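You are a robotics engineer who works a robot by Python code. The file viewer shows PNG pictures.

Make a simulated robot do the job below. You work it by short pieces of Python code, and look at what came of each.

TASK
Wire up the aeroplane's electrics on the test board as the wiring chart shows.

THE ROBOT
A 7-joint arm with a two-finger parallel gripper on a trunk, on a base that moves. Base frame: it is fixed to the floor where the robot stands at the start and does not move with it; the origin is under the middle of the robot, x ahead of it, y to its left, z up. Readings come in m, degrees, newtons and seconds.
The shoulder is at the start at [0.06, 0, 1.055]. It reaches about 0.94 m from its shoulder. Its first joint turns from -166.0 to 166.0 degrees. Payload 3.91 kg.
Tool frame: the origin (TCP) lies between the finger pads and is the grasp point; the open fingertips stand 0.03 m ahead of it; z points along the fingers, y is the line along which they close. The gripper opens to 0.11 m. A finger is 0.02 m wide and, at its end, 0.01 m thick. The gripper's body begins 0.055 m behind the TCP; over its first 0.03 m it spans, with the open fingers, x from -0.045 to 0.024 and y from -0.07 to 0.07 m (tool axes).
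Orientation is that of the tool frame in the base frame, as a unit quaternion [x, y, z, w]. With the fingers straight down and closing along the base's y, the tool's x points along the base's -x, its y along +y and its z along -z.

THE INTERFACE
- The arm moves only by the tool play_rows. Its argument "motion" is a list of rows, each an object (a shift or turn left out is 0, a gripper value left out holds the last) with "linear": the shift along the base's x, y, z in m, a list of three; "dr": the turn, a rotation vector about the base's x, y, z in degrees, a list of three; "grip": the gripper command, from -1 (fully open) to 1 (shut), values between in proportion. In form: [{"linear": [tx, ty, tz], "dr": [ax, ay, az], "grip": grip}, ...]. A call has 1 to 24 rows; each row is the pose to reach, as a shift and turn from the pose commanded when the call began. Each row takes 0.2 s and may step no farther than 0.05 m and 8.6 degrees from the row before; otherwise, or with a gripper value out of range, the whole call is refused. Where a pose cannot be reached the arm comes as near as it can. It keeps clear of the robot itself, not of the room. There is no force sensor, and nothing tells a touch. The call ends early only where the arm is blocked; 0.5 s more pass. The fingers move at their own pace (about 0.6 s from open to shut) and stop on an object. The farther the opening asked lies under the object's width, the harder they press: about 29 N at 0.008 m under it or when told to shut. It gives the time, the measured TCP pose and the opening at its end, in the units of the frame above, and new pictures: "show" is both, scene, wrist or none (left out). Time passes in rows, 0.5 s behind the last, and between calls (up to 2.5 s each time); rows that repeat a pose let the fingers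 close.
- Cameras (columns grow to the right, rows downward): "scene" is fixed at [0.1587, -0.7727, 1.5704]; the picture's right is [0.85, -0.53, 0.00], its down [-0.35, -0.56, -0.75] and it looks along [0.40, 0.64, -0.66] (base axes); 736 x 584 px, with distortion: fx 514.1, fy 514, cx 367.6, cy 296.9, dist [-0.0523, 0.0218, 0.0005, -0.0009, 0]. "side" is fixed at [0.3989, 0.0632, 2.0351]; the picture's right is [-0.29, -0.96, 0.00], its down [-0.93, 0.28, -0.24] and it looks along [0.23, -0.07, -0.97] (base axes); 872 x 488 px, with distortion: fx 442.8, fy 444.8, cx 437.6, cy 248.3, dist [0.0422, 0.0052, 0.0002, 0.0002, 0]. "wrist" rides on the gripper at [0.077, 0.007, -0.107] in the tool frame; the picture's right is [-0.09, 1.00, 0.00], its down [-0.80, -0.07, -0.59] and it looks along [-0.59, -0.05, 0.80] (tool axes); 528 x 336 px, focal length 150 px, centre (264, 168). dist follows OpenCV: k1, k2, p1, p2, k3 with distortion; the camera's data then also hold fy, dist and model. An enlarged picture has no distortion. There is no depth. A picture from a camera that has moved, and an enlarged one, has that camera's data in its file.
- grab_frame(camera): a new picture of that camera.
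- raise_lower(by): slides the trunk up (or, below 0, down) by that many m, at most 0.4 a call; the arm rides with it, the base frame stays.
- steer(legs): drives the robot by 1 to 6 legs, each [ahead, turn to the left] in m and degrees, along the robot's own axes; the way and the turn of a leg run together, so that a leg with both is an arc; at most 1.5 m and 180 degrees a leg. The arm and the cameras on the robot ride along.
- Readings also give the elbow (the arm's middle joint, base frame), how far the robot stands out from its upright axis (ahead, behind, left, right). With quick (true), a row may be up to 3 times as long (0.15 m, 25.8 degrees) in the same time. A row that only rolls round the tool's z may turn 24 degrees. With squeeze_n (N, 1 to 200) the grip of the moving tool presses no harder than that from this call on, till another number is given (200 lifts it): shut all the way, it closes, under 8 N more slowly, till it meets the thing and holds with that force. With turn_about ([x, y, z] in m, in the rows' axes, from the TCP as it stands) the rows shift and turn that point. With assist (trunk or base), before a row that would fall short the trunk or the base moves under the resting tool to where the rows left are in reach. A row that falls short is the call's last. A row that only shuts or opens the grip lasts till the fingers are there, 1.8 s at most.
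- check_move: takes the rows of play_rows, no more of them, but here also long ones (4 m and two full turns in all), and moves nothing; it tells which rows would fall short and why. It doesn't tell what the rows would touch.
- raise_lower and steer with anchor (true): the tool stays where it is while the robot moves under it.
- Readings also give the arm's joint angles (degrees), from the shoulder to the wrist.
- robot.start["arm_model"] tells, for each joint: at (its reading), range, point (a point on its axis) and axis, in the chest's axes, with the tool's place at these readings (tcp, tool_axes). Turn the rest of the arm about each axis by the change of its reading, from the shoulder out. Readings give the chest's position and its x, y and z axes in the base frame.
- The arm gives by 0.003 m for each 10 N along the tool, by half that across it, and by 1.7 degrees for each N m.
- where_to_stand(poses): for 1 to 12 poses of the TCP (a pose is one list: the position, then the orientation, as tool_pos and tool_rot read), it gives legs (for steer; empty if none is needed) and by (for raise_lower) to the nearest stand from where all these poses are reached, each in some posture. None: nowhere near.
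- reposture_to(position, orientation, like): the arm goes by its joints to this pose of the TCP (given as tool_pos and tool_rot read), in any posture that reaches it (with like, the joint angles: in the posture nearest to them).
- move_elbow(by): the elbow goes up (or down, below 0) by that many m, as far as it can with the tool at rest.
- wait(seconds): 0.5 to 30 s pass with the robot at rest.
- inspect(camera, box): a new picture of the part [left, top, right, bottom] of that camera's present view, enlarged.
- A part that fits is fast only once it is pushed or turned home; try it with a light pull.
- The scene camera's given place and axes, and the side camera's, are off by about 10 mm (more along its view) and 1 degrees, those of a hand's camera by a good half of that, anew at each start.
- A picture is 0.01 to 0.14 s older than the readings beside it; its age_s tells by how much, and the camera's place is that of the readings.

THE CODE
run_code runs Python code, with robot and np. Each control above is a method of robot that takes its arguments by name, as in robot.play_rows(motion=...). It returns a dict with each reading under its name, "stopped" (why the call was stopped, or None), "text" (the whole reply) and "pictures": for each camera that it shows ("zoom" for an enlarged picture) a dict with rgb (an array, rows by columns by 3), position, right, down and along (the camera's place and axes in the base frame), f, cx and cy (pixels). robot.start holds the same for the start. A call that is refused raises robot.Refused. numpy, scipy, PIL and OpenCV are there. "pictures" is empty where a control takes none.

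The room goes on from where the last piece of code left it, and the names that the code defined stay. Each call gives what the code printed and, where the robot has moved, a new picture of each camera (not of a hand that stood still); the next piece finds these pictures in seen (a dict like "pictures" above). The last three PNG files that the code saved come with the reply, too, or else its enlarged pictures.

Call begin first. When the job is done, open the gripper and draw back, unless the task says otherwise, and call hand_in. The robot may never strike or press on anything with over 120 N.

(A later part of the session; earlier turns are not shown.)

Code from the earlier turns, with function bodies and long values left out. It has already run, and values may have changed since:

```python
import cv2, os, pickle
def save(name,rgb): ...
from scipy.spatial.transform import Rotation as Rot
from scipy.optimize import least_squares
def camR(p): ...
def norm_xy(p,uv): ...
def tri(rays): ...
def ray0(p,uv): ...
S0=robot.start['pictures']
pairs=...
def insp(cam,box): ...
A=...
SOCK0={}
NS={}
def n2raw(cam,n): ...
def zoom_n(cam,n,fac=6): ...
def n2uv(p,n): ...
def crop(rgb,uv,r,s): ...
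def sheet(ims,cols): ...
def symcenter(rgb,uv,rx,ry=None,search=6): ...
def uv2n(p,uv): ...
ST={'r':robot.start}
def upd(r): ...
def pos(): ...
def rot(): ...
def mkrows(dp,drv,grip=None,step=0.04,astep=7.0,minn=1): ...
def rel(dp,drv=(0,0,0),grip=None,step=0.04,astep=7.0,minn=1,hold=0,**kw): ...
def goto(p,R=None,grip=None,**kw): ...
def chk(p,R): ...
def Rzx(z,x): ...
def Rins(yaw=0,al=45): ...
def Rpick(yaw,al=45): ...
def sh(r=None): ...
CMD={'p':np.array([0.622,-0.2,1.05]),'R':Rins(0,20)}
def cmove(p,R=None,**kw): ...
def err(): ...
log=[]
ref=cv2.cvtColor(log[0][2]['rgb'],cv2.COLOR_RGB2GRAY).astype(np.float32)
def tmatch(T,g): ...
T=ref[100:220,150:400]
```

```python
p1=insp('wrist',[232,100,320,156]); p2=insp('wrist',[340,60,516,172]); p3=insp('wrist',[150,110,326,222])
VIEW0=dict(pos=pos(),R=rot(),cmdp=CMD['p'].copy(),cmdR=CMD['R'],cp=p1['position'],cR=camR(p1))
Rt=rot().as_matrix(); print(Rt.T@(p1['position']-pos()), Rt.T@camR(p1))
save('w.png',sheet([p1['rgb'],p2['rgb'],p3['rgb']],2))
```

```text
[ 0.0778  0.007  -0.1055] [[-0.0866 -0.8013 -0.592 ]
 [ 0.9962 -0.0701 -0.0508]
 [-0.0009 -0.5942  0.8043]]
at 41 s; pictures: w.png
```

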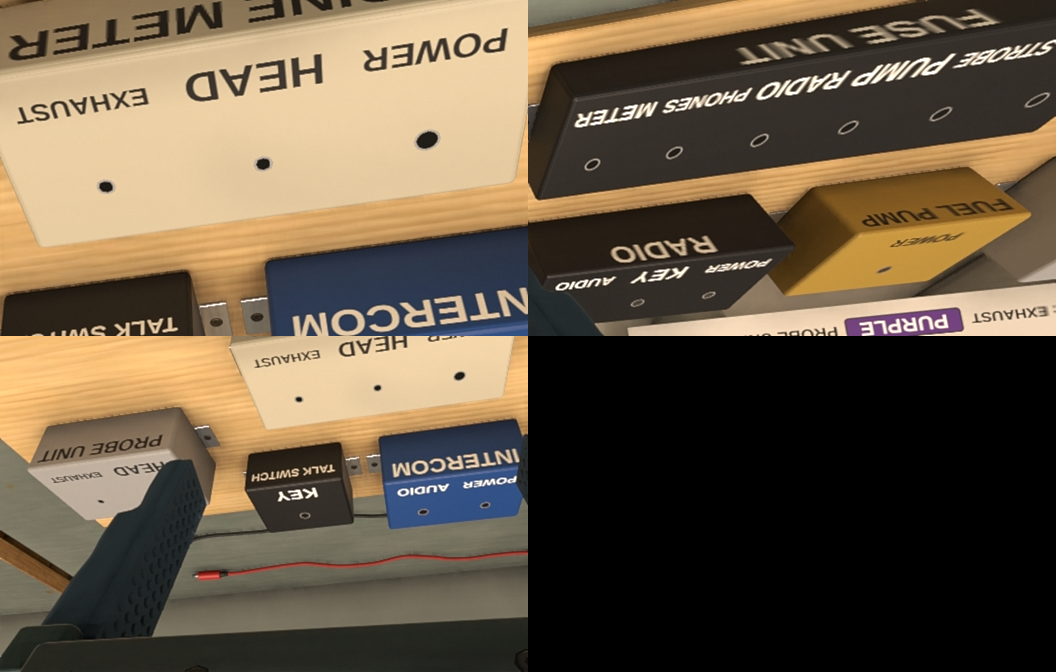

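```python
KEYS=list(A.keys())
def pick(p,uv,r=9):
    uv2,c=symcenter(p['rgb'],uv,r,r*0.8,2); return uv2n(p,uv2)
obs={}
for k,uv in dict(em_power=(427,140),em_head=(263,164),em_ex=(106,187)).items(): obs[k]=pick(p1,uv,14)
for k,uv in dict(f_meter=(592,164),f_phones=(674,152),f_radio=(759,140),f_pump=(848,127),f_strobe=(940,114),f_feed=(1037,99),radio_key=(637,302),radio_power=(709,295),pump_power=(884,270)).items(): obs[k]=pick(p2,(uv[0]-528,uv[1]),11)
for k,uv in dict(probe_ex=(101,501),talk_key=(305,516),ic_audio=(423,512),ic_power=(485,505)).items(): obs[k]=pick(p3,(uv[0],uv[1]-336),7)
VIEW0['obs']=obs
VIEWS=[VIEW0]
W0R=Rot.from_matrix(Rt.T@camR(p1)); W0t=np.array([0.077,0.007,-0.107])
CAM0={c:(Rot.from_matrix(camR(S0[c])),np.array(S0[c]['position'])) for c in ['scene','side']}
CAM0['wrist']=(W0R,W0t)
GROUPS=[[k for k in KEYS if k.startswith(g)] for g in ['f_','radio','ic_','probe','em_']]
def pn(R,t,X):
    Y=R.inv().apply(np.asarray(X)-t); return Y[...,:2]/Y[...,2:]
EXTRA=[]  # extra points: dict(X0, obs{cam:n})
def BA(verbose=True):
    global CAL,SOCK
    nv=len(VIEWS)
    def unpack(x):
        cal={c:(CAM0[c][0]*Rot.from_rotvec(x[6*i:6*i+3]),CAM0[c][1]+x[6*i+3:6*i+6]) for i,c in enumerate(['scene','side','wrist'])}
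        return cal,x[18:78].reshape(20,3),x[78:78+6*nv].reshape(nv,6)
    def res(x,parts=False):
        cal,X,dv=unpack(x); out={}
        out['prior']=np.concatenate([x[0:3]/.017,x[3:6]/.012,x[6:9]/.017,x[9:12]/.012,x[12:15]/.01,x[15:18]/.006])
        for c in ['scene','side']:
            out[c]=((pn(*cal[c],X)-np.array([NS[k][c] for k in KEYS]))*2800/0.3).ravel()
        w=[];pv=[]
        for v,d in zip(VIEWS,dv):
            R=Rot.from_rotvec(d[:3])*v['R'];t=v['pos']+d[3:]
            ks=list(v['obs']); 
            w.append(((pn(R*cal['wrist'][0],t+R.apply(cal['wrist'][1]),X[[KEYS.index(k) for k in ks]])-np.array([v['obs'][k] for k in ks]))*900/0.6).ravel())
            pv.append(np.r_[d[:3]/.002,d[3:]/.0008])
        out['wrist']=np.concatenate(w);out['pv']=np.concatenate(pv)
        out['flat']=np.array([(X[KEYS.index(k),2]-X[KEYS.index(g[0]),2])/1e-4 for g in GROUPS for k in g[1:]])
        return out if parts else np.concatenate(list(out.values()))
    x0=np.r_[np.zeros(18),np.array([SOCK0[k] for k in KEYS]).ravel(),np.zeros(6*nv)]
    s=least_squares(res,x0,x_scale=0.001); s=least_squares(res,s.x,x_scale=0.001,loss='soft_l1',f_scale=2)
    CAL,X,dv=unpack(s.x); SOCK=dict(zip(KEYS,X))
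    if verbose:
        print({k:(round(float(np.sqrt((v**2).mean())),2),round(float(abs(v).max()),1)) for k,v in res(s.x,True).items()})
        print('dcam',np.degrees(s.x[:18].reshape(3,6)[:,:3]).round(2).tolist(),(s.x[:18].reshape(3,6)[:,3:]*1000).round(1).tolist())
        for k in KEYS: print(k,SOCK[k])
    return s,dv
s,dv=BA()
```

```text
{'prior': (0.46, 1.4), 'scene': (0.29, 0.9), 'side': (0.23, 0.6), 'wrist': (0.27, 0.5), 'pv': (0.05, 0.1), 'flat': (0.16, 0.2)}
dcam [[0.68, -0.4, 0.06], [-0.45, 0.26, 0.07], [-0.17, -0.16, -0.18]] [[-1.2, 1.1, 16.4], [-4.7, 1.7, -8.3], [-0.9, -0.7, 1.8]]
strobe_power [0.7909 0.365  0.9365]
pump_power [0.8023 0.2166 0.9267]
radio_power [0.8115 0.0981 0.9316]
radio_key [0.8153 0.0486 0.9315]
radio_audio [ 0.819  -0.0009  0.9315]
ic_power [ 0.8262 -0.0949  0.9266]
ic_audio [ 0.8302 -0.1443  0.9266]
talk_key [ 0.8376 -0.2434  0.9169]
probe_head [ 0.7859 -0.3468  0.922 ]
probe_ex [ 0.7897 -0.3964  0.922 ]
em_power [ 0.7045 -0.129   0.912 ]
em_head [ 0.7083 -0.1785  0.9121]
em_ex [ 0.7121 -0.228   0.912 ]
out [0.6707 0.3756 0.9467]
f_feed [0.6801 0.1874 0.912 ]
f_strobe [0.6835 0.1439 0.912 ]
f_pump [0.6868 0.1004 0.912 ]
f_radio [0.6902 0.0569 0.912 ]
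f_phones [0.6935 0.0134 0.912 ]
f_meter [ 0.6968 -0.0301  0.912 ]
at 41 s; pictures: none, as the robot has not moved
```

```python
def wcam(p=None,R=None):
    p=pos() if p is None else p; R=rot() if R is None else R
    return R*CAL['wrist'][0],p+R.apply(CAL['wrist'][1])
def campose(cam): return wcam() if cam=='wrist' else CAL[cam]
def zoom_at(cam,X,fac=6):
    cp=campose(cam); p=zoom_n(cam,pn(*cp,X),fac); p['R'],p['t']=cp; return p
def proj(p,X): 
    n=pn(p['R'],p['t'],X); return np.array([p['cx'],p['cy']])+p['f']*n
def ray(p,uv):
    n=uv2n(p,uv); d=p['R'].apply([n[0],n[1],1]); return p['t'],d/np.linalg.norm(d)
def onz(p,uv,z):
    o,d=ray(p,uv); return o+d*(z-o[2])/d[2]
def circ(X,r,n=24):
    a=np.linspace(0,2*np.pi,n,endpoint=False); return np.asarray(X)+r*np.stack([np.cos(a),np.sin(a),0*a],1)
def findsock(p,X,srch=0.004):
    # rectify about the socket on its plane, 0.25 mm per px
    g=np.arange(-48,49)*0.00025; xx,yy=np.meshgrid(g,g)
    P=np.stack([X[0]+xx,X[1]+yy,X[2]+0*xx],-1).reshape(-1,3); uv=proj(p,P).reshape(97,97,2).astype(np.float32)
    im=cv2.remap(np.ascontiguousarray(p['rgb']),uv[...,0],uv[...,1],cv2.INTER_CUBIC,borderMode=cv2.BORDER_REPLICATE)
    c,cost=symcenter(im,(48,48),22,22,srch/0.00025)
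    Xn=X+np.array([(c[0]-48)*0.00025,(c[1]-48)*0.00025,0])
    gm=im.astype(float).mean(2); yy,xx=np.mgrid[:97,:97]; rr=np.hypot(xx-c[0],yy-c[1])
    con=max(gm[(rr>=a)&(rr<a+3)].mean() for a in range(8,19))-gm[rr<5].mean()
    return Xn,cost,con,im
def collect(maxd=0.42):
    v=dict(pos=pos(),R=rot(),cmdp=CMD['p'].copy(),cmdR=CMD['R'],obs={}); cp=wcam(); pics=[]; ims=[]
    for k in KEYS:
        Y=cp[0].inv().apply(SOCK[k]-cp[1])
        if Y[2]<0.03 or np.linalg.norm(Y)>maxd or (cp[1]-SOCK[k])[2]/np.linalg.norm(Y)<0.3: continue
        u,w=n2raw('wrist',Y[:2]/Y[2])
        if not(15<u<513 and 10<w<195): continue
        p=None
        for q in pics:
            uv=proj(q,circ(SOCK[k],0.011))
            if uv.min()>0 and uv[:,0].max()<528 and uv[:,1].max()<336: p=q
        if p is None: p=zoom_at('wrist',SOCK[k],5); pics.append(p)
        Xn,c,con,im=findsock(p,SOCK[k])
        if c<0.09 and con>25 and np.linalg.norm(Xn-SOCK[k])<0.0055:
            v['obs'][k]=pn(p['R'],p['t'],Xn); ims.append(im)
    print(len(v['obs']),v['pos'],((v['pos']-v['cmdp'])*1000).round(1),(v['R']*v['cmdR'].inv()).as_rotvec(degrees=True).round(2),ST['r']['joint angles'],ST['r']['chest position'])
    if len(v['obs'])>=3: VIEWS.append(v)
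    return ims
IM=[]
for P,R in [([0.74,-0.2,1.04],Rins(0,10)),([0.76,-0.35,1.04],Rins(-20,0)),([0.70,-0.3,1.03],Rins(0,35)),([0.72,-0.05,1.04],Rins(10,15))]:
    print(chk(P,R)); cmove(P,R,hold=5); IM+=collect()
save('c.png',sheet(IM,10))
s,dv=BA()
```

```text
every row is in reach
13 [ 0.7386 -0.1999  1.0365] [-1.4  0.1 -3.5] [0.11 0.13 0.01] [5.7, 54.6, -30.1, 47.3, 29.1, 74.0, -28.4] [0.0005, 0.0005, 1.056]
would fall short: row 1 (row 1: the arm is stretched; short by 0.099 m and 14.0 degrees; no clear posture reaches the last pose from here; it does with the base 0.2 m ahead and 0.0 to the left; with assist the robot looks for a place from which the rows are in reach)
10 [ 0.747  -0.2552  1.0373] [-13.   94.8  -2.7] [-1.27 -6.54 12.75] [18.1, 71.1, -33.6, 10.3, 34.4, 94.0, -16.2] [0.0002, -0.0004, 1.0532]
every row is in reach
14 [ 0.6861 -0.2025  1.0276] [-13.9  97.5  -2.4] [-6.43 -6.48 11.23] [17.0, 31.5, -8.4, 95.2, 56.8, 25.3, -82.8] [-0.0001, 0.0002, 1.0551]
every row is in reach
15 [0.7066 0.0453 1.0414] [-13.4  95.3   1.4] [-0.95 -6.85 12.39] [-19.4, 36.3, -26.1, 81.4, 28.5, 47.0, -38.6] [-0.0001, 0.0003, 1.0548]
{'prior': (0.64, 1.4), 'scene': (0.31, 0.7), 'side': (0.28, 0.5), 'wrist': (0.19, 0.6), 'pv': (0.51, 1.4), 'flat': (0.2, 0.3)}
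dcam [[0.72, -0.33, 0.1], [-0.51, 0.25, 0.15], [-0.13, -0.31, -0.1]] [[-9.3, -8.7, 16.3], [-9.3, -4.7, -4.8], [4.5, -7.4, 1.5]]
strobe_power [0.7879 0.3605 0.9339]
pump_power [0.7992 0.2113 0.924 ]
radio_power [0.8082 0.0921 0.9289]
radio_key [0.812  0.0424 0.9289]
radio_audio [ 0.8156 -0.0074  0.9289]
ic_power [ 0.8227 -0.1019  0.9239]
ic_audio [ 0.8266 -0.1516  0.924 ]
talk_key [ 0.834  -0.2511  0.9141]
probe_head [ 0.7818 -0.3551  0.9192]
probe_ex [ 0.7856 -0.4048  0.9192]
em_power [ 0.7003 -0.136   0.9092]
em_head [ 0.7041 -0.1858  0.9092]
em_ex [ 0.7079 -0.2355  0.9092]
out [0.6671 0.3714 0.944 ]
f_feed [0.6763 0.1821 0.9092]
f_strobe [0.6796 0.1383 0.9092]
f_pump [0.6829 0.0946 0.9092]
f_radio [0.6862 0.0509 0.9092]
f_phones [0.6895 0.0072 0.9091]
f_meter [ 0.6928 -0.0366  0.9091]
at 49 s; pictures: scene, wrist, side, c.png
```

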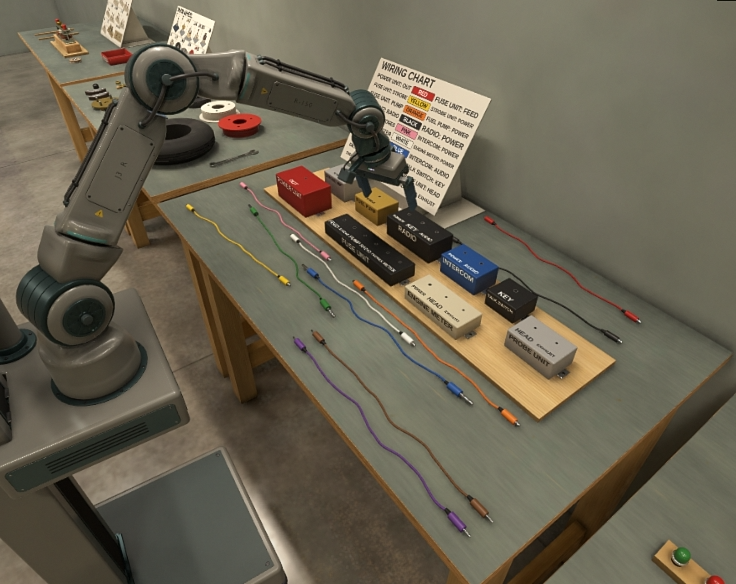

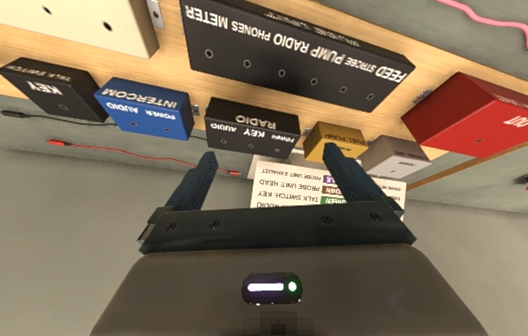

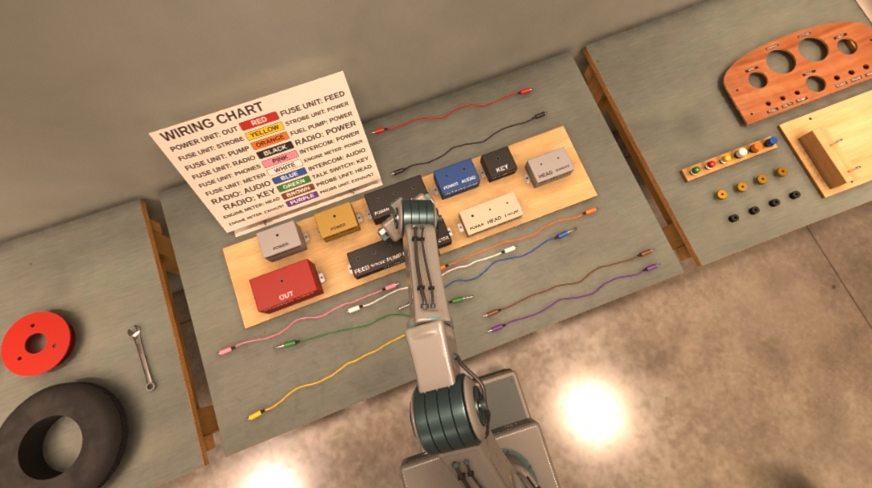

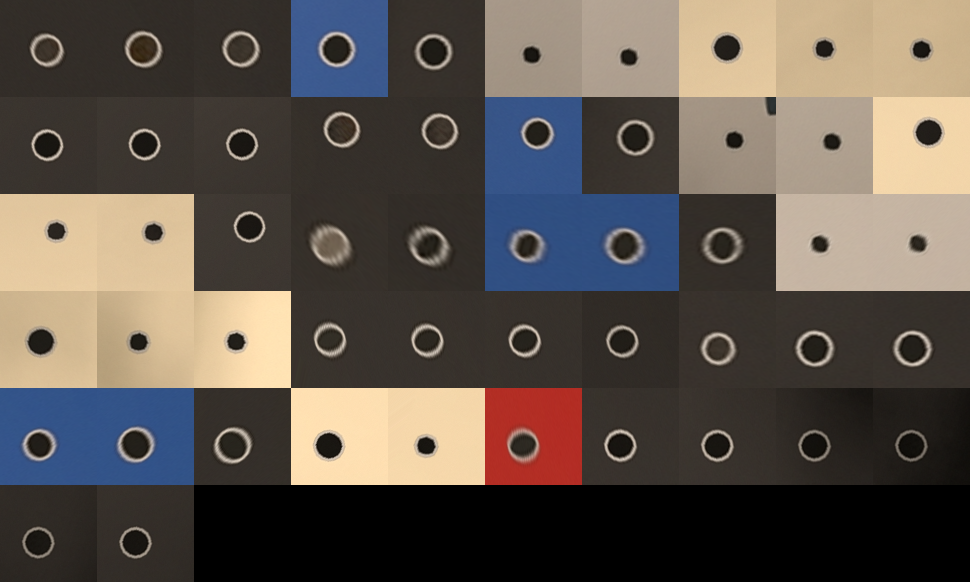

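```python
class Bad(Exception): pass
def resync(): CMD['p']=pos(); CMD['R']=rot()
def drv(R,R0): return (R*R0.inv()).as_rotvec(degrees=True)
def cchk(p,R):
    return robot.check_move(motion=[{'linear':list(map(float,np.array(p)-CMD['p'])),'dr':list(map(float,drv(R,CMD['R'])))}])['text']
def cmove(p,R=None,check=True,tol=0.012,**kw):
    R=CMD['R'] if R is None else R
    p=np.array(p,float)
    if check and (np.linalg.norm(p-CMD['p'])>0.015 or np.linalg.norm(drv(R,CMD['R']))>3):
        t=cchk(p,R)
        if not t.startswith('every row is in reach'): raise Bad('reach: '+t)
    r=rel(p-CMD['p'],drv(R,CMD['R']),**kw)
    CMD['p']=p;CMD['R']=R
    if r.get('stopped') or np.linalg.norm(pos()-p)>tol:
        e=err(); txt=r['text']; upd(robot.wait(seconds=0.5))
        if r.get('stopped') or np.linalg.norm(pos()-p)>tol:
            resync(); raise Bad(f'off {e} '+txt)
    return r
resync()
IM=[]
for P,R in [([0.70,0.25,1.06],Rins(15,15)),([0.66,0.3,1.06],Rins(30,30)),([0.66,0.15,1.06],Rins(60,15)),([0.66,0.1,1.06],Rpick(-90,85)),([0.68,-0.12,1.05],Rpick(-90,60)),([0.66,-0.1,1.08],Rins(0,10)),([0.66,-0.1,1.06],Rpick(90,85)),([0.68,0.12,1.05],Rpick(90,60))]:
    try: cmove(P,R,hold=5); IM+=collect()
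    except Bad as e: print(e)
save('c.png',sheet(IM,14))
s,dv=BA()
```

```text
12 [0.6975 0.2527 1.0587] [-2.5  2.7 -1.3] [-0.03  0.04  0.18] [-37.7, 45.6, -31.0, 62.0, 23.7, 62.8, -5.8] [-0.0001, 0.0004, 1.0546]
7 [0.6584 0.3019 1.0575] [-1.6  1.9 -2.5] [-0.08  0.09  0.22] [-41.6, 34.5, -23.5, 83.2, 26.3, 36.8, -22.3] [-0.0001, 0.0004, 1.0546]
10 [0.658  0.1506 1.0612] [-2.   0.6  1.2] [-0.01  0.12  0.28] [-20.1, 34.4, -15.5, 77.7, 23.5, 61.6, -62.3] [-0.0001, 0.0003, 1.0549]
9 [0.6586 0.1005 1.0576] [-1.4  0.5 -2.4] [0.06 0.09 0.24] [-20.0, 39.2, -15.5, 68.7, 4.9, 74.0, -83.8] [-0.0001, 0.0003, 1.0549]
0 [ 0.6826 -0.1175  1.0477] [ 2.6  2.5 -2.3] [-0.08  0.12  0.14] [-13.8, 44.3, -27.7, 69.0, -12.0, 67.2, -92.0] [-0.0001, 0.0003, 1.0556]
13 [ 0.6599 -0.0976  1.0783] [-0.1  2.4 -1.7] [0.21 0.02 0.25] [-11.2, 34.8, -33.8, 77.9, 24.1, 63.9, -25.6] [0.0004, 0.0002, 1.0542]
8 [ 0.6612 -0.0998  1.0592] [ 1.2  0.2 -0.8] [ 0.02 -0.01  0.24] [-15.0, 46.6, -50.1, 68.8, 39.0, 81.9, 57.4] [0.0004, 0.0002, 1.0543]
4 [0.681  0.1236 1.0491] [ 1.   3.6 -0.9] [ 0.08 -0.12  0.14] [-21.7, 46.1, -36.8, 69.0, 56.2, 82.1, 69.4] [0.0, -0.0013, 1.054]
{'prior': (0.61, 1.3), 'scene': (0.32, 1.0), 'side': (0.32, 0.6), 'wrist': (0.16, 0.6), 'pv': (0.55, 1.5), 'flat': (0.22, 0.3)}
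dcam [[0.75, -0.36, 0.06], [-0.54, 0.22, 0.11], [-0.15, -0.26, -0.1]] [[-10.3, -7.8, 15.8], [-9.6, -2.2, -3.4], [5.2, -4.8, 2.6]]
strobe_power [0.7879 0.3647 0.9326]
pump_power [0.7992 0.2152 0.9226]
radio_power [0.8083 0.0956 0.9276]
radio_key [0.8121 0.0457 0.9276]
radio_audio [ 0.8159 -0.0041  0.9275]
ic_power [ 0.8231 -0.0988  0.9225]
ic_audio [ 0.8269 -0.1486  0.9225]
talk_key [ 0.8344 -0.2483  0.9126]
probe_head [ 0.7822 -0.3525  0.9177]
probe_ex [ 0.786  -0.4024  0.9176]
em_power [ 0.7004 -0.1331  0.9077]
em_head [ 0.7042 -0.183   0.9077]
em_ex [ 0.708  -0.2328  0.9077]
out [0.6668 0.3756 0.9427]
f_feed [0.6762 0.1858 0.9077]
f_strobe [0.6795 0.1419 0.9077]
f_pump [0.6828 0.0981 0.9077]
f_radio [0.6861 0.0542 0.9077]
f_phones [0.6895 0.0104 0.9077]
f_meter [ 0.6928 -0.0335  0.9077]
at 70 s; pictures: scene, wrist, side, c.png
```

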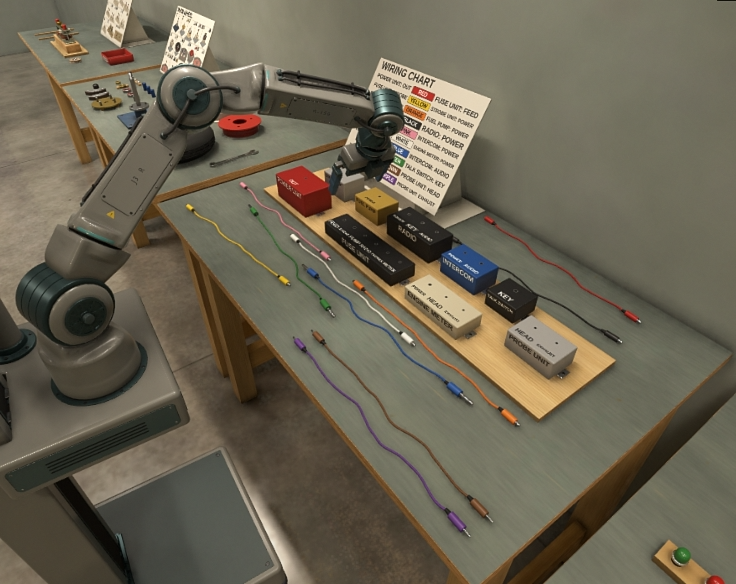

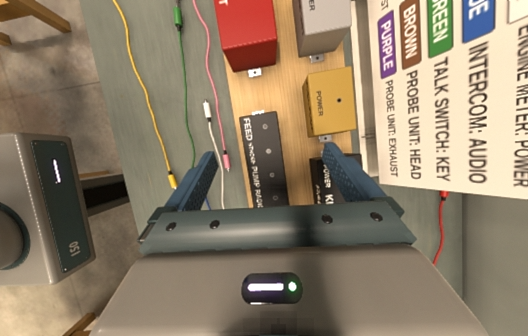

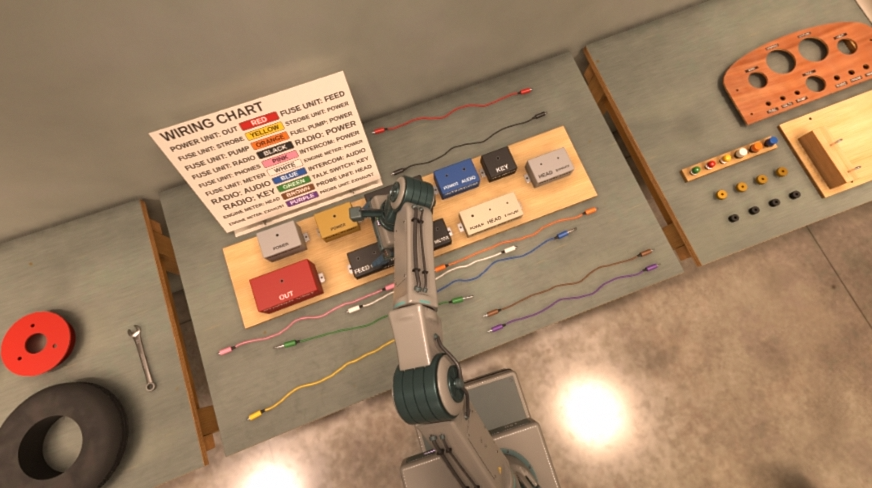

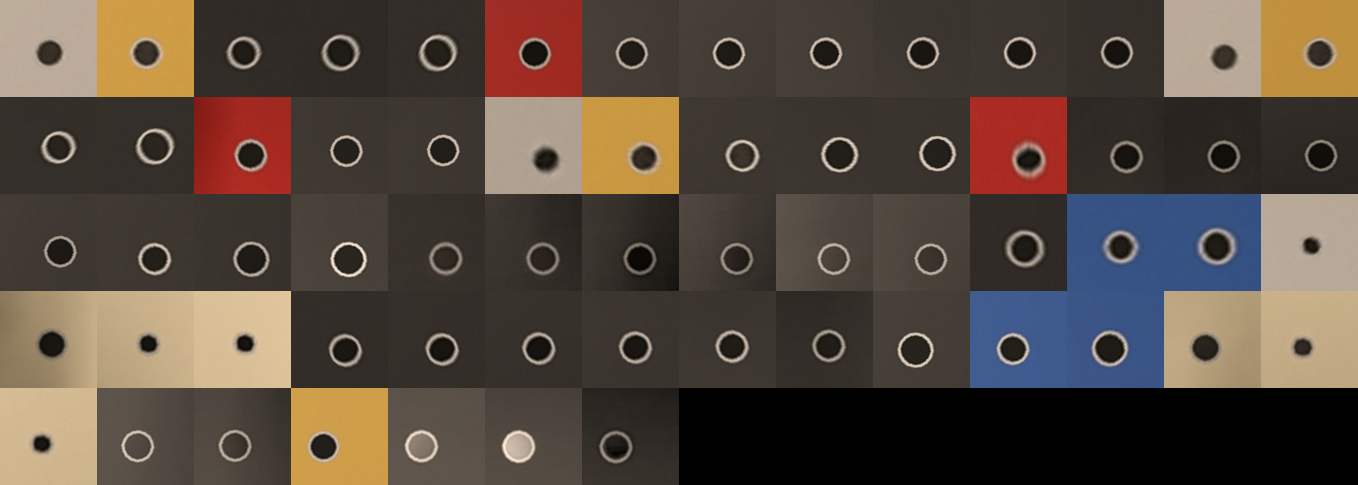

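```python
cmove([0.60,0.0,1.08],Rins(0,20))
def g4w(w): return float(np.clip(1-2*w/0.11,-1,1))
cmove([0.56,-0.25,1.0],Rins(0,45),grip=g4w(0.014),hold=5); sh()
def T2W(P,p=None,R=None): 
    return (pos() if p is None else p)+(rot() if R is None else R).apply(P)
def mark(p,pts,col=(0,255,0),im=None,r=3):
    im=np.ascontiguousarray(p['rgb']).copy() if im is None else im
    for X in np.atleast_2d(pts):
        u=proj(p,X); cv2.circle(im,(int(round(u[0]*16)),int(round(u[1]*16))),r*16,col,1,cv2.LINE_AA,4)
    return im
w=ST['r']['width']
F=np.array([[sx*0.01,sy*(w/2+t),0.03] for sx in(-1,1) for sy in(-1,1) for t in(0,0.01)])
for cam in ['wrist','scene','side']:
    p=zoom_at(cam,T2W([0,0,0.015]),4 if cam=='wrist' else 6); save(cam+'.png',mark(p,T2W(F)))
```

```text
75.3 [0.5606, -0.25, 0.9956] [-0.001, 0.924, -0.002, 0.382] 0.0144 [23.9, 23.8, -13.3, 117.7, 92.9, 28.7, -117.0] [-0.0002, -0.0014, 1.0536] [0.0039, 0.0017, -0.1]
at 75 s; pictures: scene, wrist, side, wrist.png, scene.png, side.png
```

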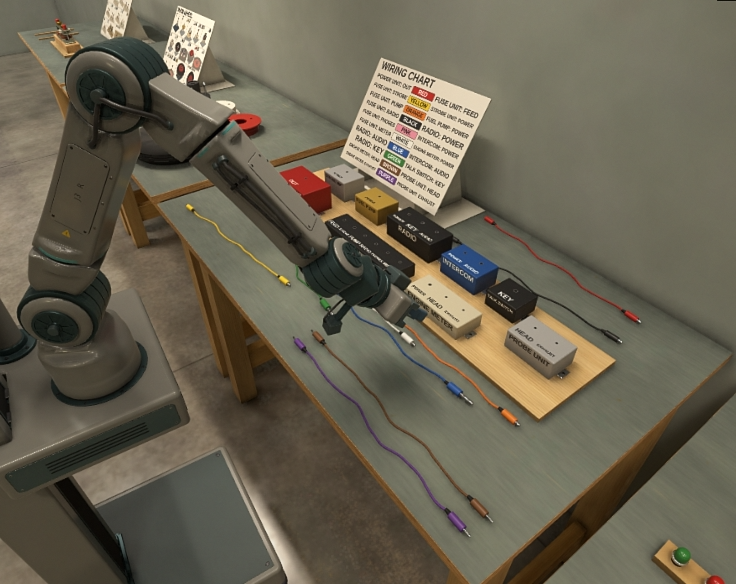

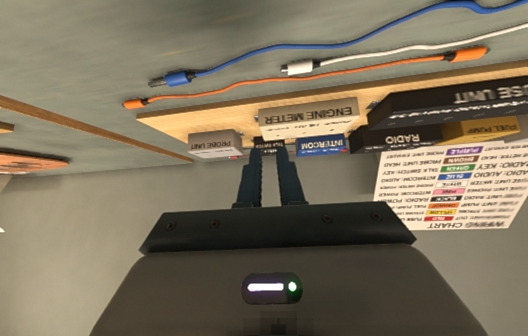

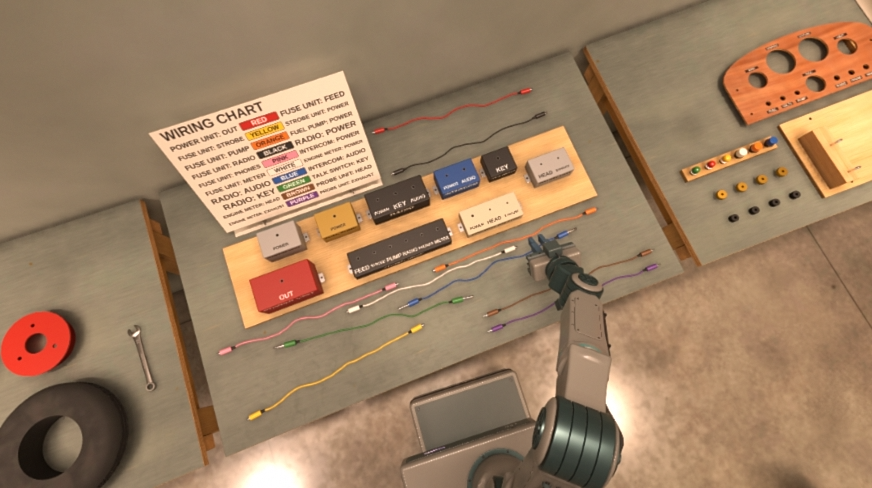

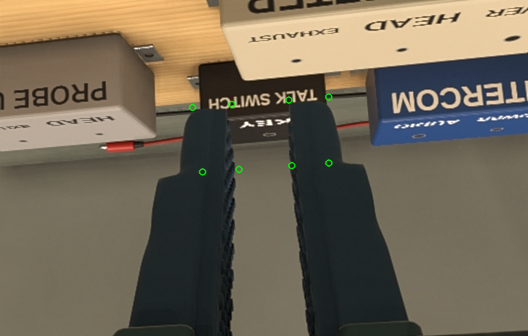

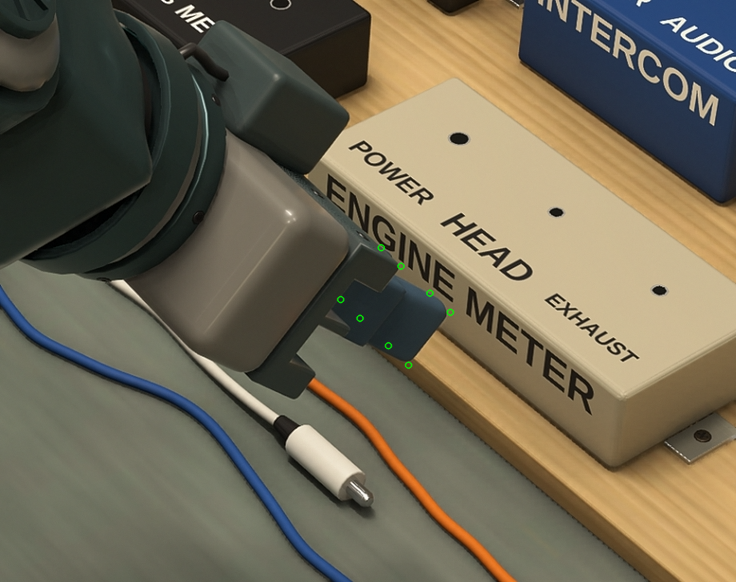

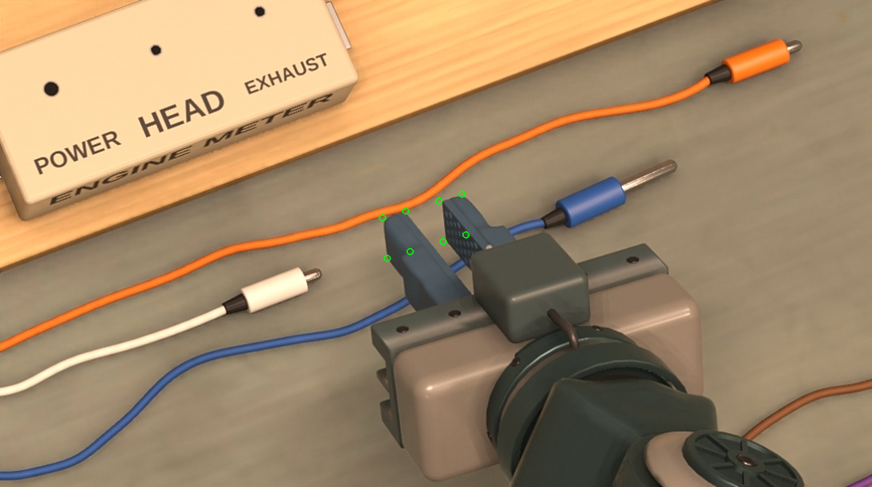

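```python
cmove([0.45,-0.2,1.12],Rins(0,10),hold=3)
def ortho(p,c,z,hx,hy,res=0.00025,yaw=0):
    # top view: image right = -y' , image up = +x' (x' = yaw direction)
    ex=np.array([np.cos(np.radians(yaw)),np.sin(np.radians(yaw)),0]);ey=np.array([-ex[1],ex[0],0])
    a=np.arange(-int(hy/res),int(hy/res)+1)*res;b=np.arange(-int(hx/res),int(hx/res)+1)*res
    aa,bb=np.meshgrid(a,b); P=np.array([c[0],c[1],z])-aa[...,None]*ey-bb[...,None]*ex
    uv=projd(p,P.reshape(-1,3)).reshape(aa.shape+(2,)).astype(np.float32)
    return cv2.remap(np.ascontiguousarray(p['rgb']),uv[...,0],uv[...,1],cv2.INTER_CUBIC),P
def projd(p,X):
    X=np.atleast_2d(X); Y=p['R'].inv().apply(X-p['t']); n=Y[:,:2]/np.maximum(Y[:,2:],1e-3)
    if 'dist' in p:
        k1,k2,q1,q2,k3=p['dist'];x,y=n.T;r2=x*x+y*y;k=1+k1*r2+k2*r2**2+k3*r2**3
        n=np.stack([x*k+2*q1*x*y+q2*(r2+2*x*x),y*k+q1*(r2+2*y*y)+2*q2*x*y],1)
    return np.array([p['cx'],p['cy']])+n*np.array([p['f'],p.get('fy',p['f'])])
def frame(cam):
    p=robot.grab_frame(camera=cam)['pictures'][cam]; p['cam']=cam; p['R'],p['t']=campose(cam); return p
fs=frame('side'); fc=frame('scene')
for k,(a,b) in pairs.items():
    print(k,tri([ray(fc,a),ray(fs,b)]))
ims=[]
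for c in [(0.62,-0.44),(0.58,-0.37),(0.45,-0.54)]:
    for cam in ['scene','side']:
        p=zoom_at(cam,[c[0],c[1],0.87]); ims.append(p)
save('a.png',sheet([p['rgb'] for p in ims[0:2]],2)); save('b.png',sheet([p['rgb'] for p in ims[4:6]],2))
```

```text
probe_ex (array([ 0.7695, -0.3924,  0.9438]), [0.010247758794306434, 0.01024775879430645])
out (array([0.6672, 0.3789, 0.9374]), [0.001570175629137679, 0.001570175629137555])
corner_board_r (array([ 0.6662, -0.4852,  0.873 ]), [0.001663416177638873, 0.0016634161776387494])
purple_tip (array([ 0.4372, -0.5758,  0.8694]), [0.0028321827709553724, 0.0028321827709554552])
red_tip (array([ 1.0209, -0.4303,  0.8721]), [0.00024397651331324632, 0.00024397651331362085])
yel_tip (array([0.4709, 0.0722, 0.8617]), [0.0004694860203098268, 0.00046948602030979516])
at 77 s; pictures: scene, wrist, side, a.png, b.png
```

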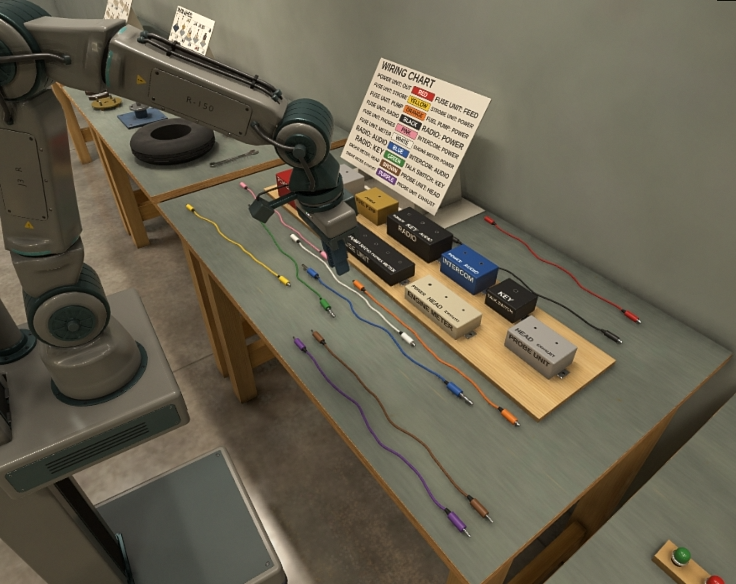

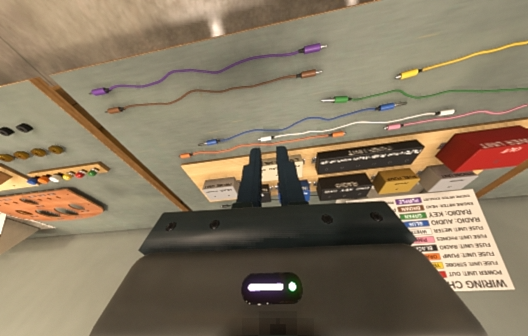

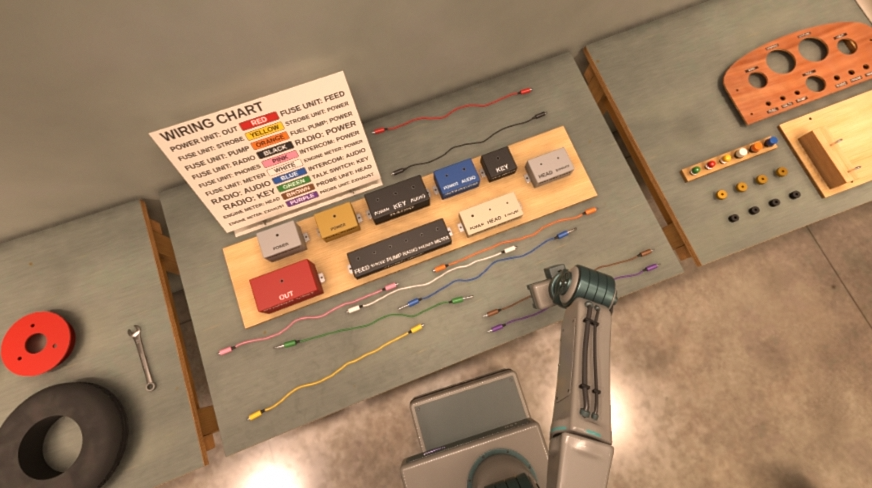

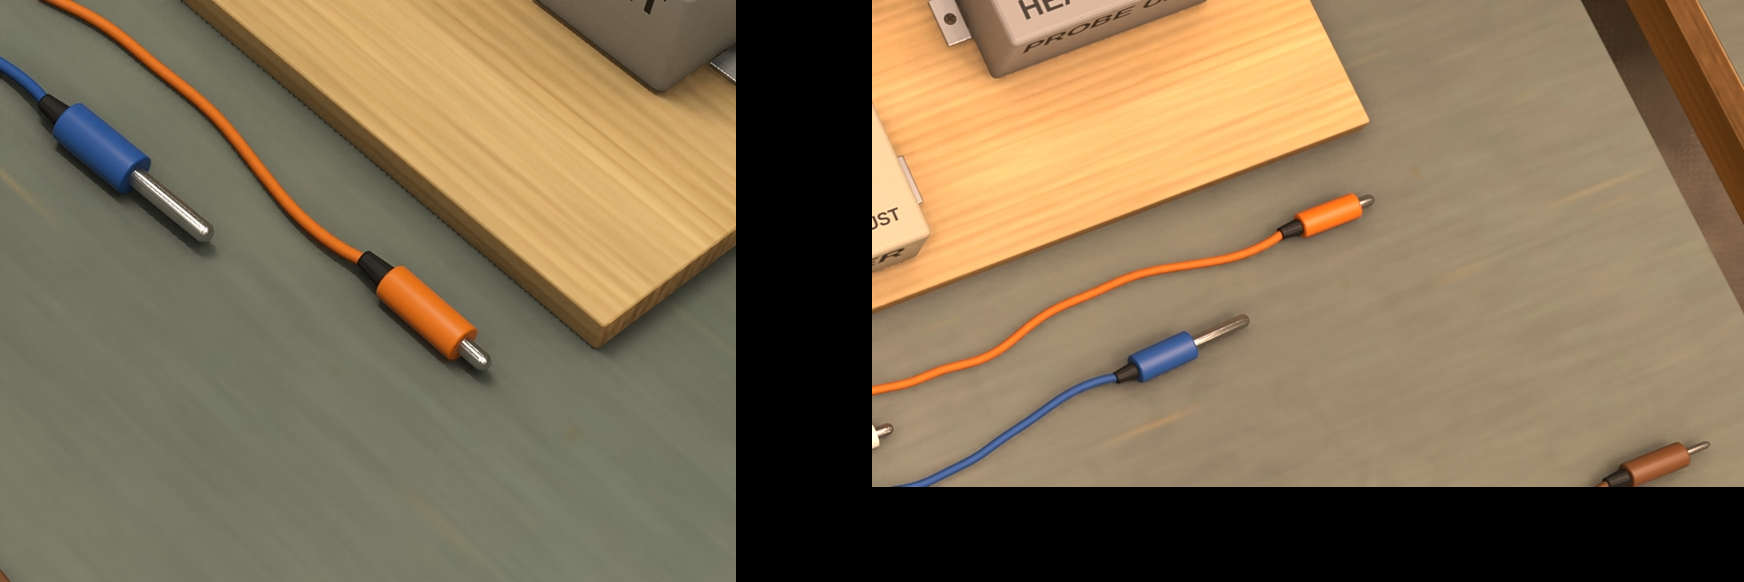

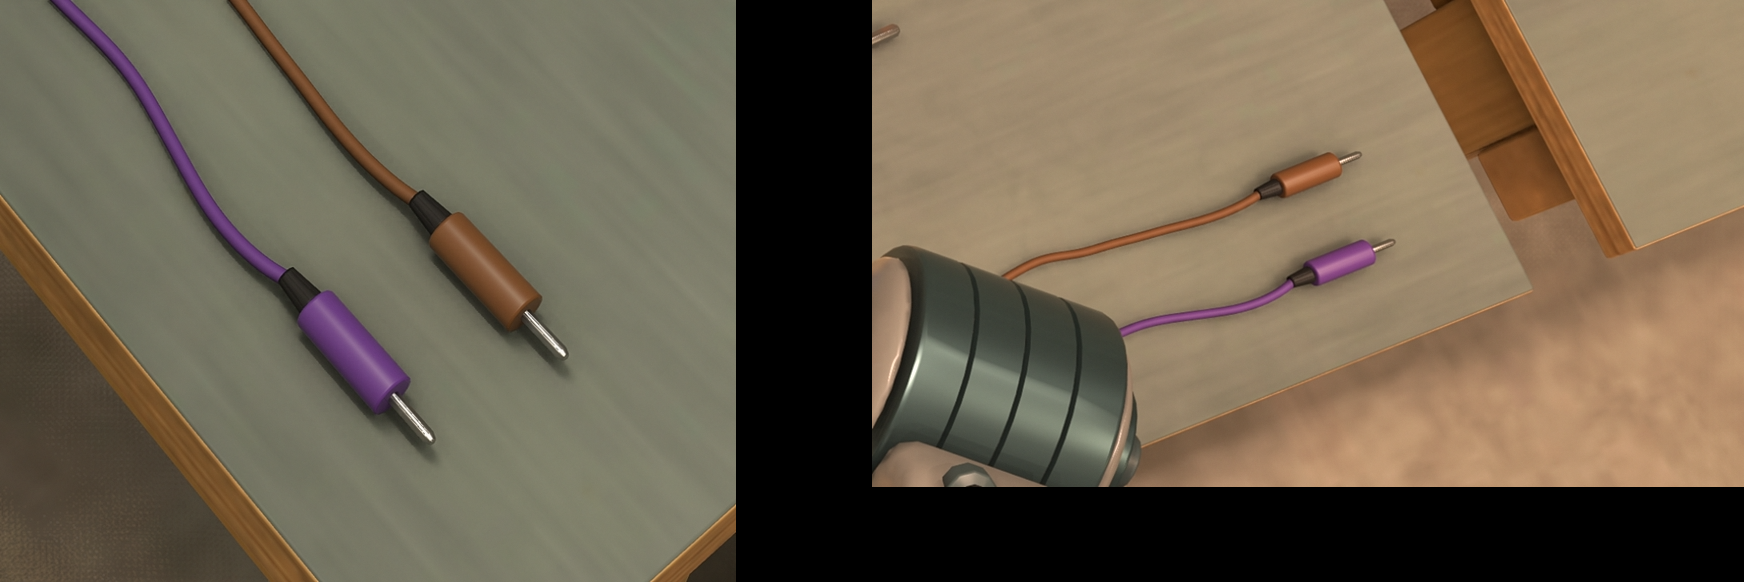

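```python
def t2(i,a,b): return tri([ray(ims[i],a),ray(ims[i+1],(b[0]-872,b[1]))])
for n,i,a,b in [('or tip',0,(488,366),(1374,199)),('or face',0,(461,343),(1358,205)),('or rear',0,(391,281),(1300,226)),('or boot',0,(365,258),(1281,234)),('bl tip',0,(211,238),(1249,318)),('bl face',0,(135,174),(1194,343)),('bl rear',0,(67,118),(1133,369)),('board',0,(604,325),(1369,121)),('board b',0,(597,348),(1366,126)),
  ('pu tip',4,(434,442),(1395,241)),('pu face',4,(393,395),(1372,250)),('pu rear',4,(315,305),(1311,273)),('pu boot',4,(287,273),(1291,281)),('br tip',4,(566,357),(1361,154)),('br face',4,(525,313),(1338,163))]:
    X,e=t2(i,a,b); print(n,X,round(e[0]*1000,2))
def topview(z=0.866,c=(0.72,0),hx=0.42,hy=0.7,res=0.001,cam='side',grid=True):
    im,P=ortho(frame(cam),c,z,hx,hy,res)
    if grid:
        for x in np.arange(0.3,1.2,0.1):
            v=int(round((c[0]+hx-x)/res)); cv2.line(im,(0,v),(12,v),(255,255,0),1); cv2.putText(im,f'{x:.1f}',(14,v+4),0,0.4,(255,255,0),1)
        for y in np.arange(-0.7,0.71,0.1):
            u=int(round((c[1]+hy-y)/res)); cv2.line(im,(u,0),(u,12),(255,255,0),1); cv2.putText(im,f'{y:.1f}',(u-14,24),0,0.4,(255,255,0),1)
            for x in np.arange(0.3,1.2,0.1): cv2.circle(im,(u,int(round((c[0]+hx-x)/res))),1,(255,255,0),-1)
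    return im
save('top.png',topview())
```

```text
or tip [ 0.6327 -0.4768  0.8671] 0.19
or face [ 0.6314 -0.4678  0.8685] 0.3
or rear [ 0.6305 -0.44    0.8662] 0.22
or boot [ 0.6294 -0.4301  0.8668] 0.29
bl tip [ 0.5958 -0.4012  0.8678] 0.07
bl face [ 0.5913 -0.3722  0.87  ] 0.45
bl rear [ 0.5887 -0.3427  0.8674] 0.04
board [ 0.6674 -0.4862  0.8719] 0.16
board b [ 0.6669 -0.4875  0.8634] 0.63
pu tip [ 0.4406 -0.5772  0.867 ] 0.16
pu face [ 0.4392 -0.5641  0.8695] 0.41
pu rear [ 0.4379 -0.5356  0.8672] 0.03
pu boot [ 0.437  -0.5256  0.8675] 0.01
br tip [ 0.4816 -0.5784  0.8671] 0.16
br face [ 0.4802 -0.5655  0.8691] 0.34
at 77 s; pictures: top.png
```

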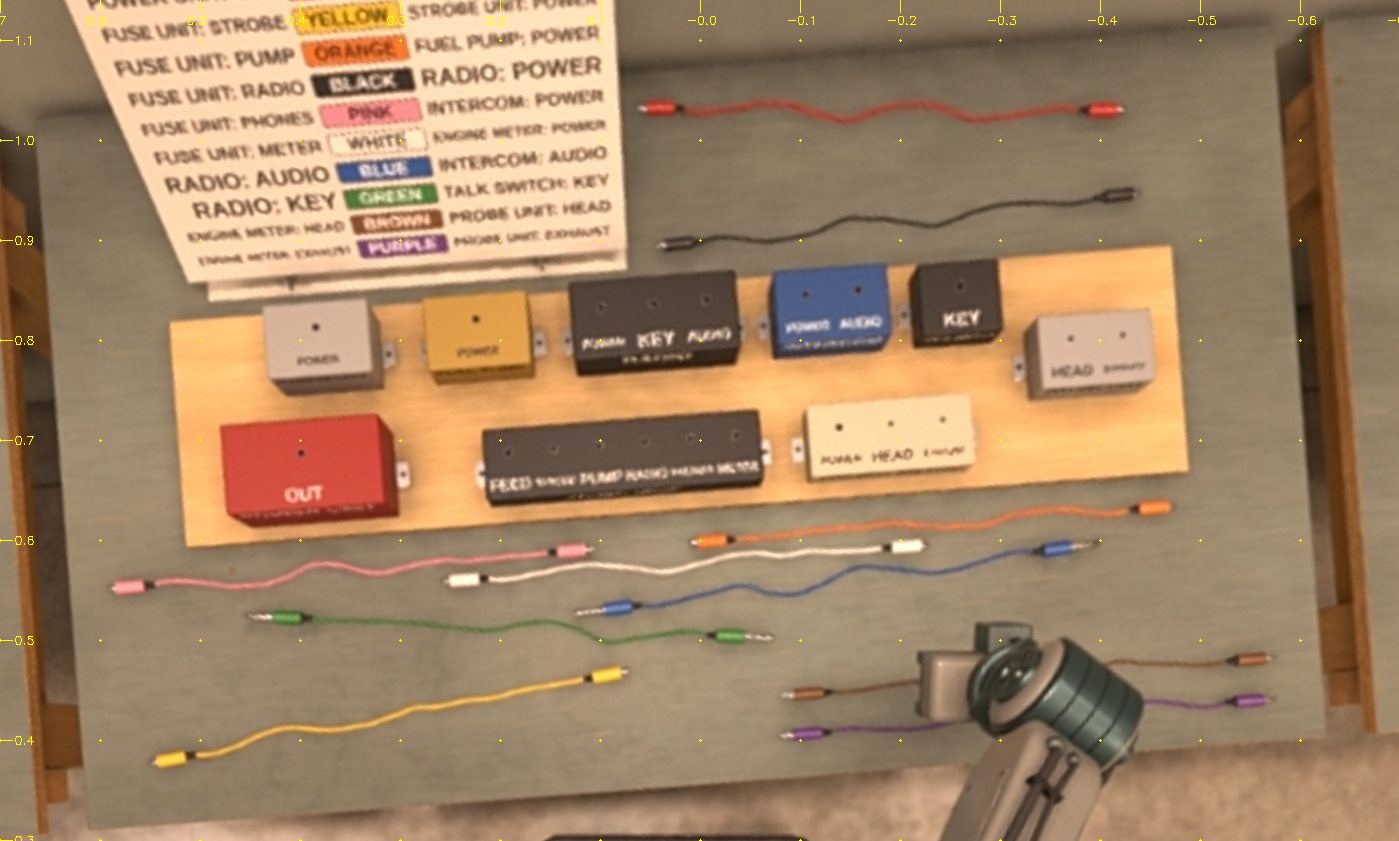

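```python
pa=insp('scene',[0,270,330,584]); pa['R'],pa['t']=CAL['scene']
pb=insp('side',[370,330,650,488]); pb['R'],pb['t']=CAL['side']
save('a.png',pa['rgb']); save('b.png',pb['rgb'])
print(tri([ray(fc,(180,388)),ray(fs,(537,422))]))
print(ST['r']['text'])
for P,R in [([0.897,0.0,0.89],Rpick(90,45)),([0.945,-0.40,0.89],Rpick(-90,45)),([1.03,0.04,0.89],Rpick(90,90)),([1.03,-0.2,0.89],Rins(0,45))]:
    print(robot.where_to_stand(poses=[list(P)+list(map(float,R.as_quat()))])['text'])
```

```text
(array([ 0.1707, -0.1244,  0.9003]), [0.0008484045800716374, 0.0008484045800715744])
time: 77.1
tool_pos: [0.449, -0.1973, 1.1213]
tool_rot: [0.0, 0.996, 0.001, 0.088]
width: 0.0144
joint angles: [-0.7, 5.7, -32.1, 109.1, 9.8, 57.9, -35.7]
elbow: [0.1294, -0.018, 1.4297]
joints allow a turn about the tool's z of: [210.0, -140.0]
trunk travel left (down, up): [-0.5, 0.11]
robot x, y, heading: [0.0039, 0.0017, -0.1]
stands out: [0.483, 0.25, 0.258, 0.258]
chest position: [-0.0002, -0.0014, 1.0536]
chest axes: [[1.0, -0.0001, 0.0], [0.0001, 1.0, 0.0], [0.0, 0.0, 1.0]]
legs: [[0.3, 0.0]]
by: 0.1
legs: [[0.375, 0.0]]
by: 0.1
legs: [[0.375, 0.0]]
by: 0.1
legs: [[0.3, 0.0]]
by: 0.1
at 77 s; pictures: scene, wrist, side, a.png, b.png
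```

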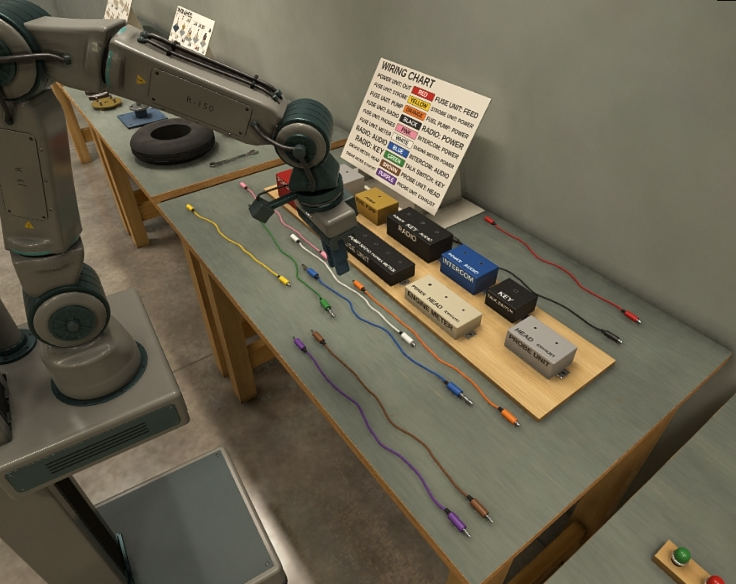

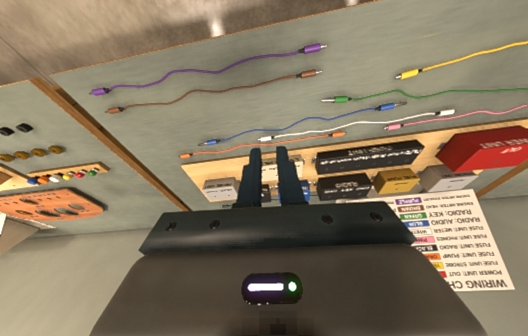

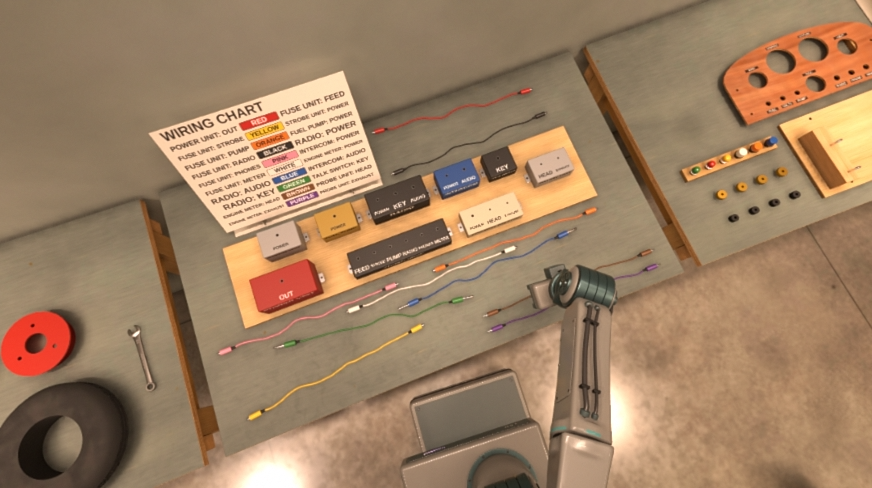

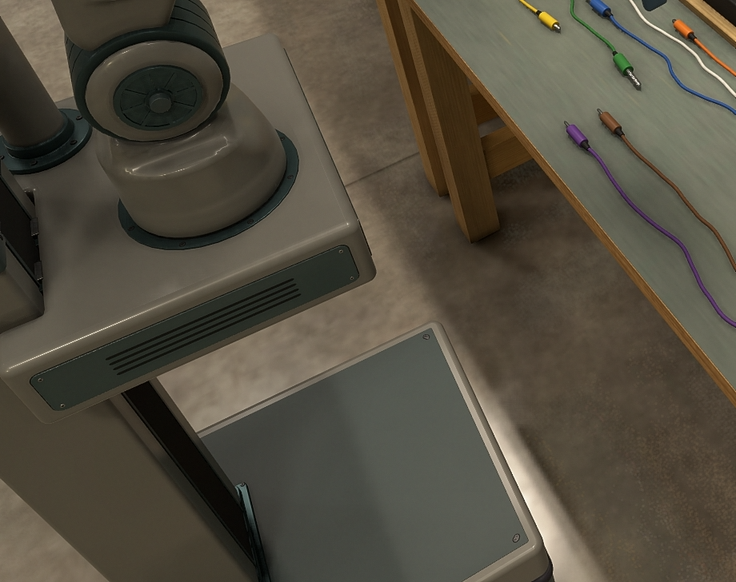

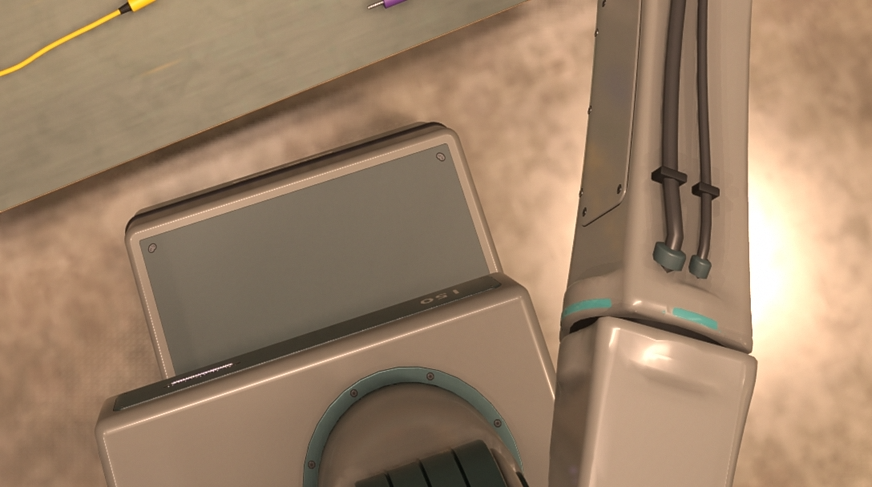

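```python
r=upd(robot.raise_lower(by=0.105)); print(r['text']); resync()
pa=insp('scene',[0,200,330,584]); pa['R'],pa['t']=CAL['scene']
im=np.ascontiguousarray(pa['rgb']).copy()
def line3(im,p,a,b,col=(0,255,0)):
    u=projd(p,np.linspace(a,b,12)); cv2.polylines(im,[np.round(u*16).astype(np.int32)],False,col,1,cv2.LINE_AA,4)
for z in [1.0,0.95,0.9,0.861]:
    line3(im,pa,[0.175,-0.13,z],[-0.15,-0.13,z],(0,255,0) if z>0.87 else (255,0,0))
for x in [0.175,0.1,0.0,-0.1]: line3(im,pa,[x,-0.13,1.0],[x,-0.13,0.861])
save('a.png',im)
```

```text
time: 79.0
tool_pos: [0.4505, -0.197, 1.224]
tool_rot: [0.0, 0.996, 0.001, 0.088]
width: 0.0144
joint angles: [-1.9, 5.8, -33.5, 109.1, 10.1, 57.9, -36.0]
elbow: [0.1292, -0.017, 1.5328]
trunk travel left (down, up): [-0.605, 0.005]
robot x, y, heading: [0.0039, 0.0017, -0.1]
stands out: [0.483, 0.25, 0.258, 0.258]
chest position: [0.001, 0.0002, 1.1586]
chest axes: [[1.0, 0.0, -0.0001], [0.0, 1.0, -0.0001], [0.0001, 0.0001, 1.0]]
at 79 s; pictures: scene, wrist, side, a.png
```

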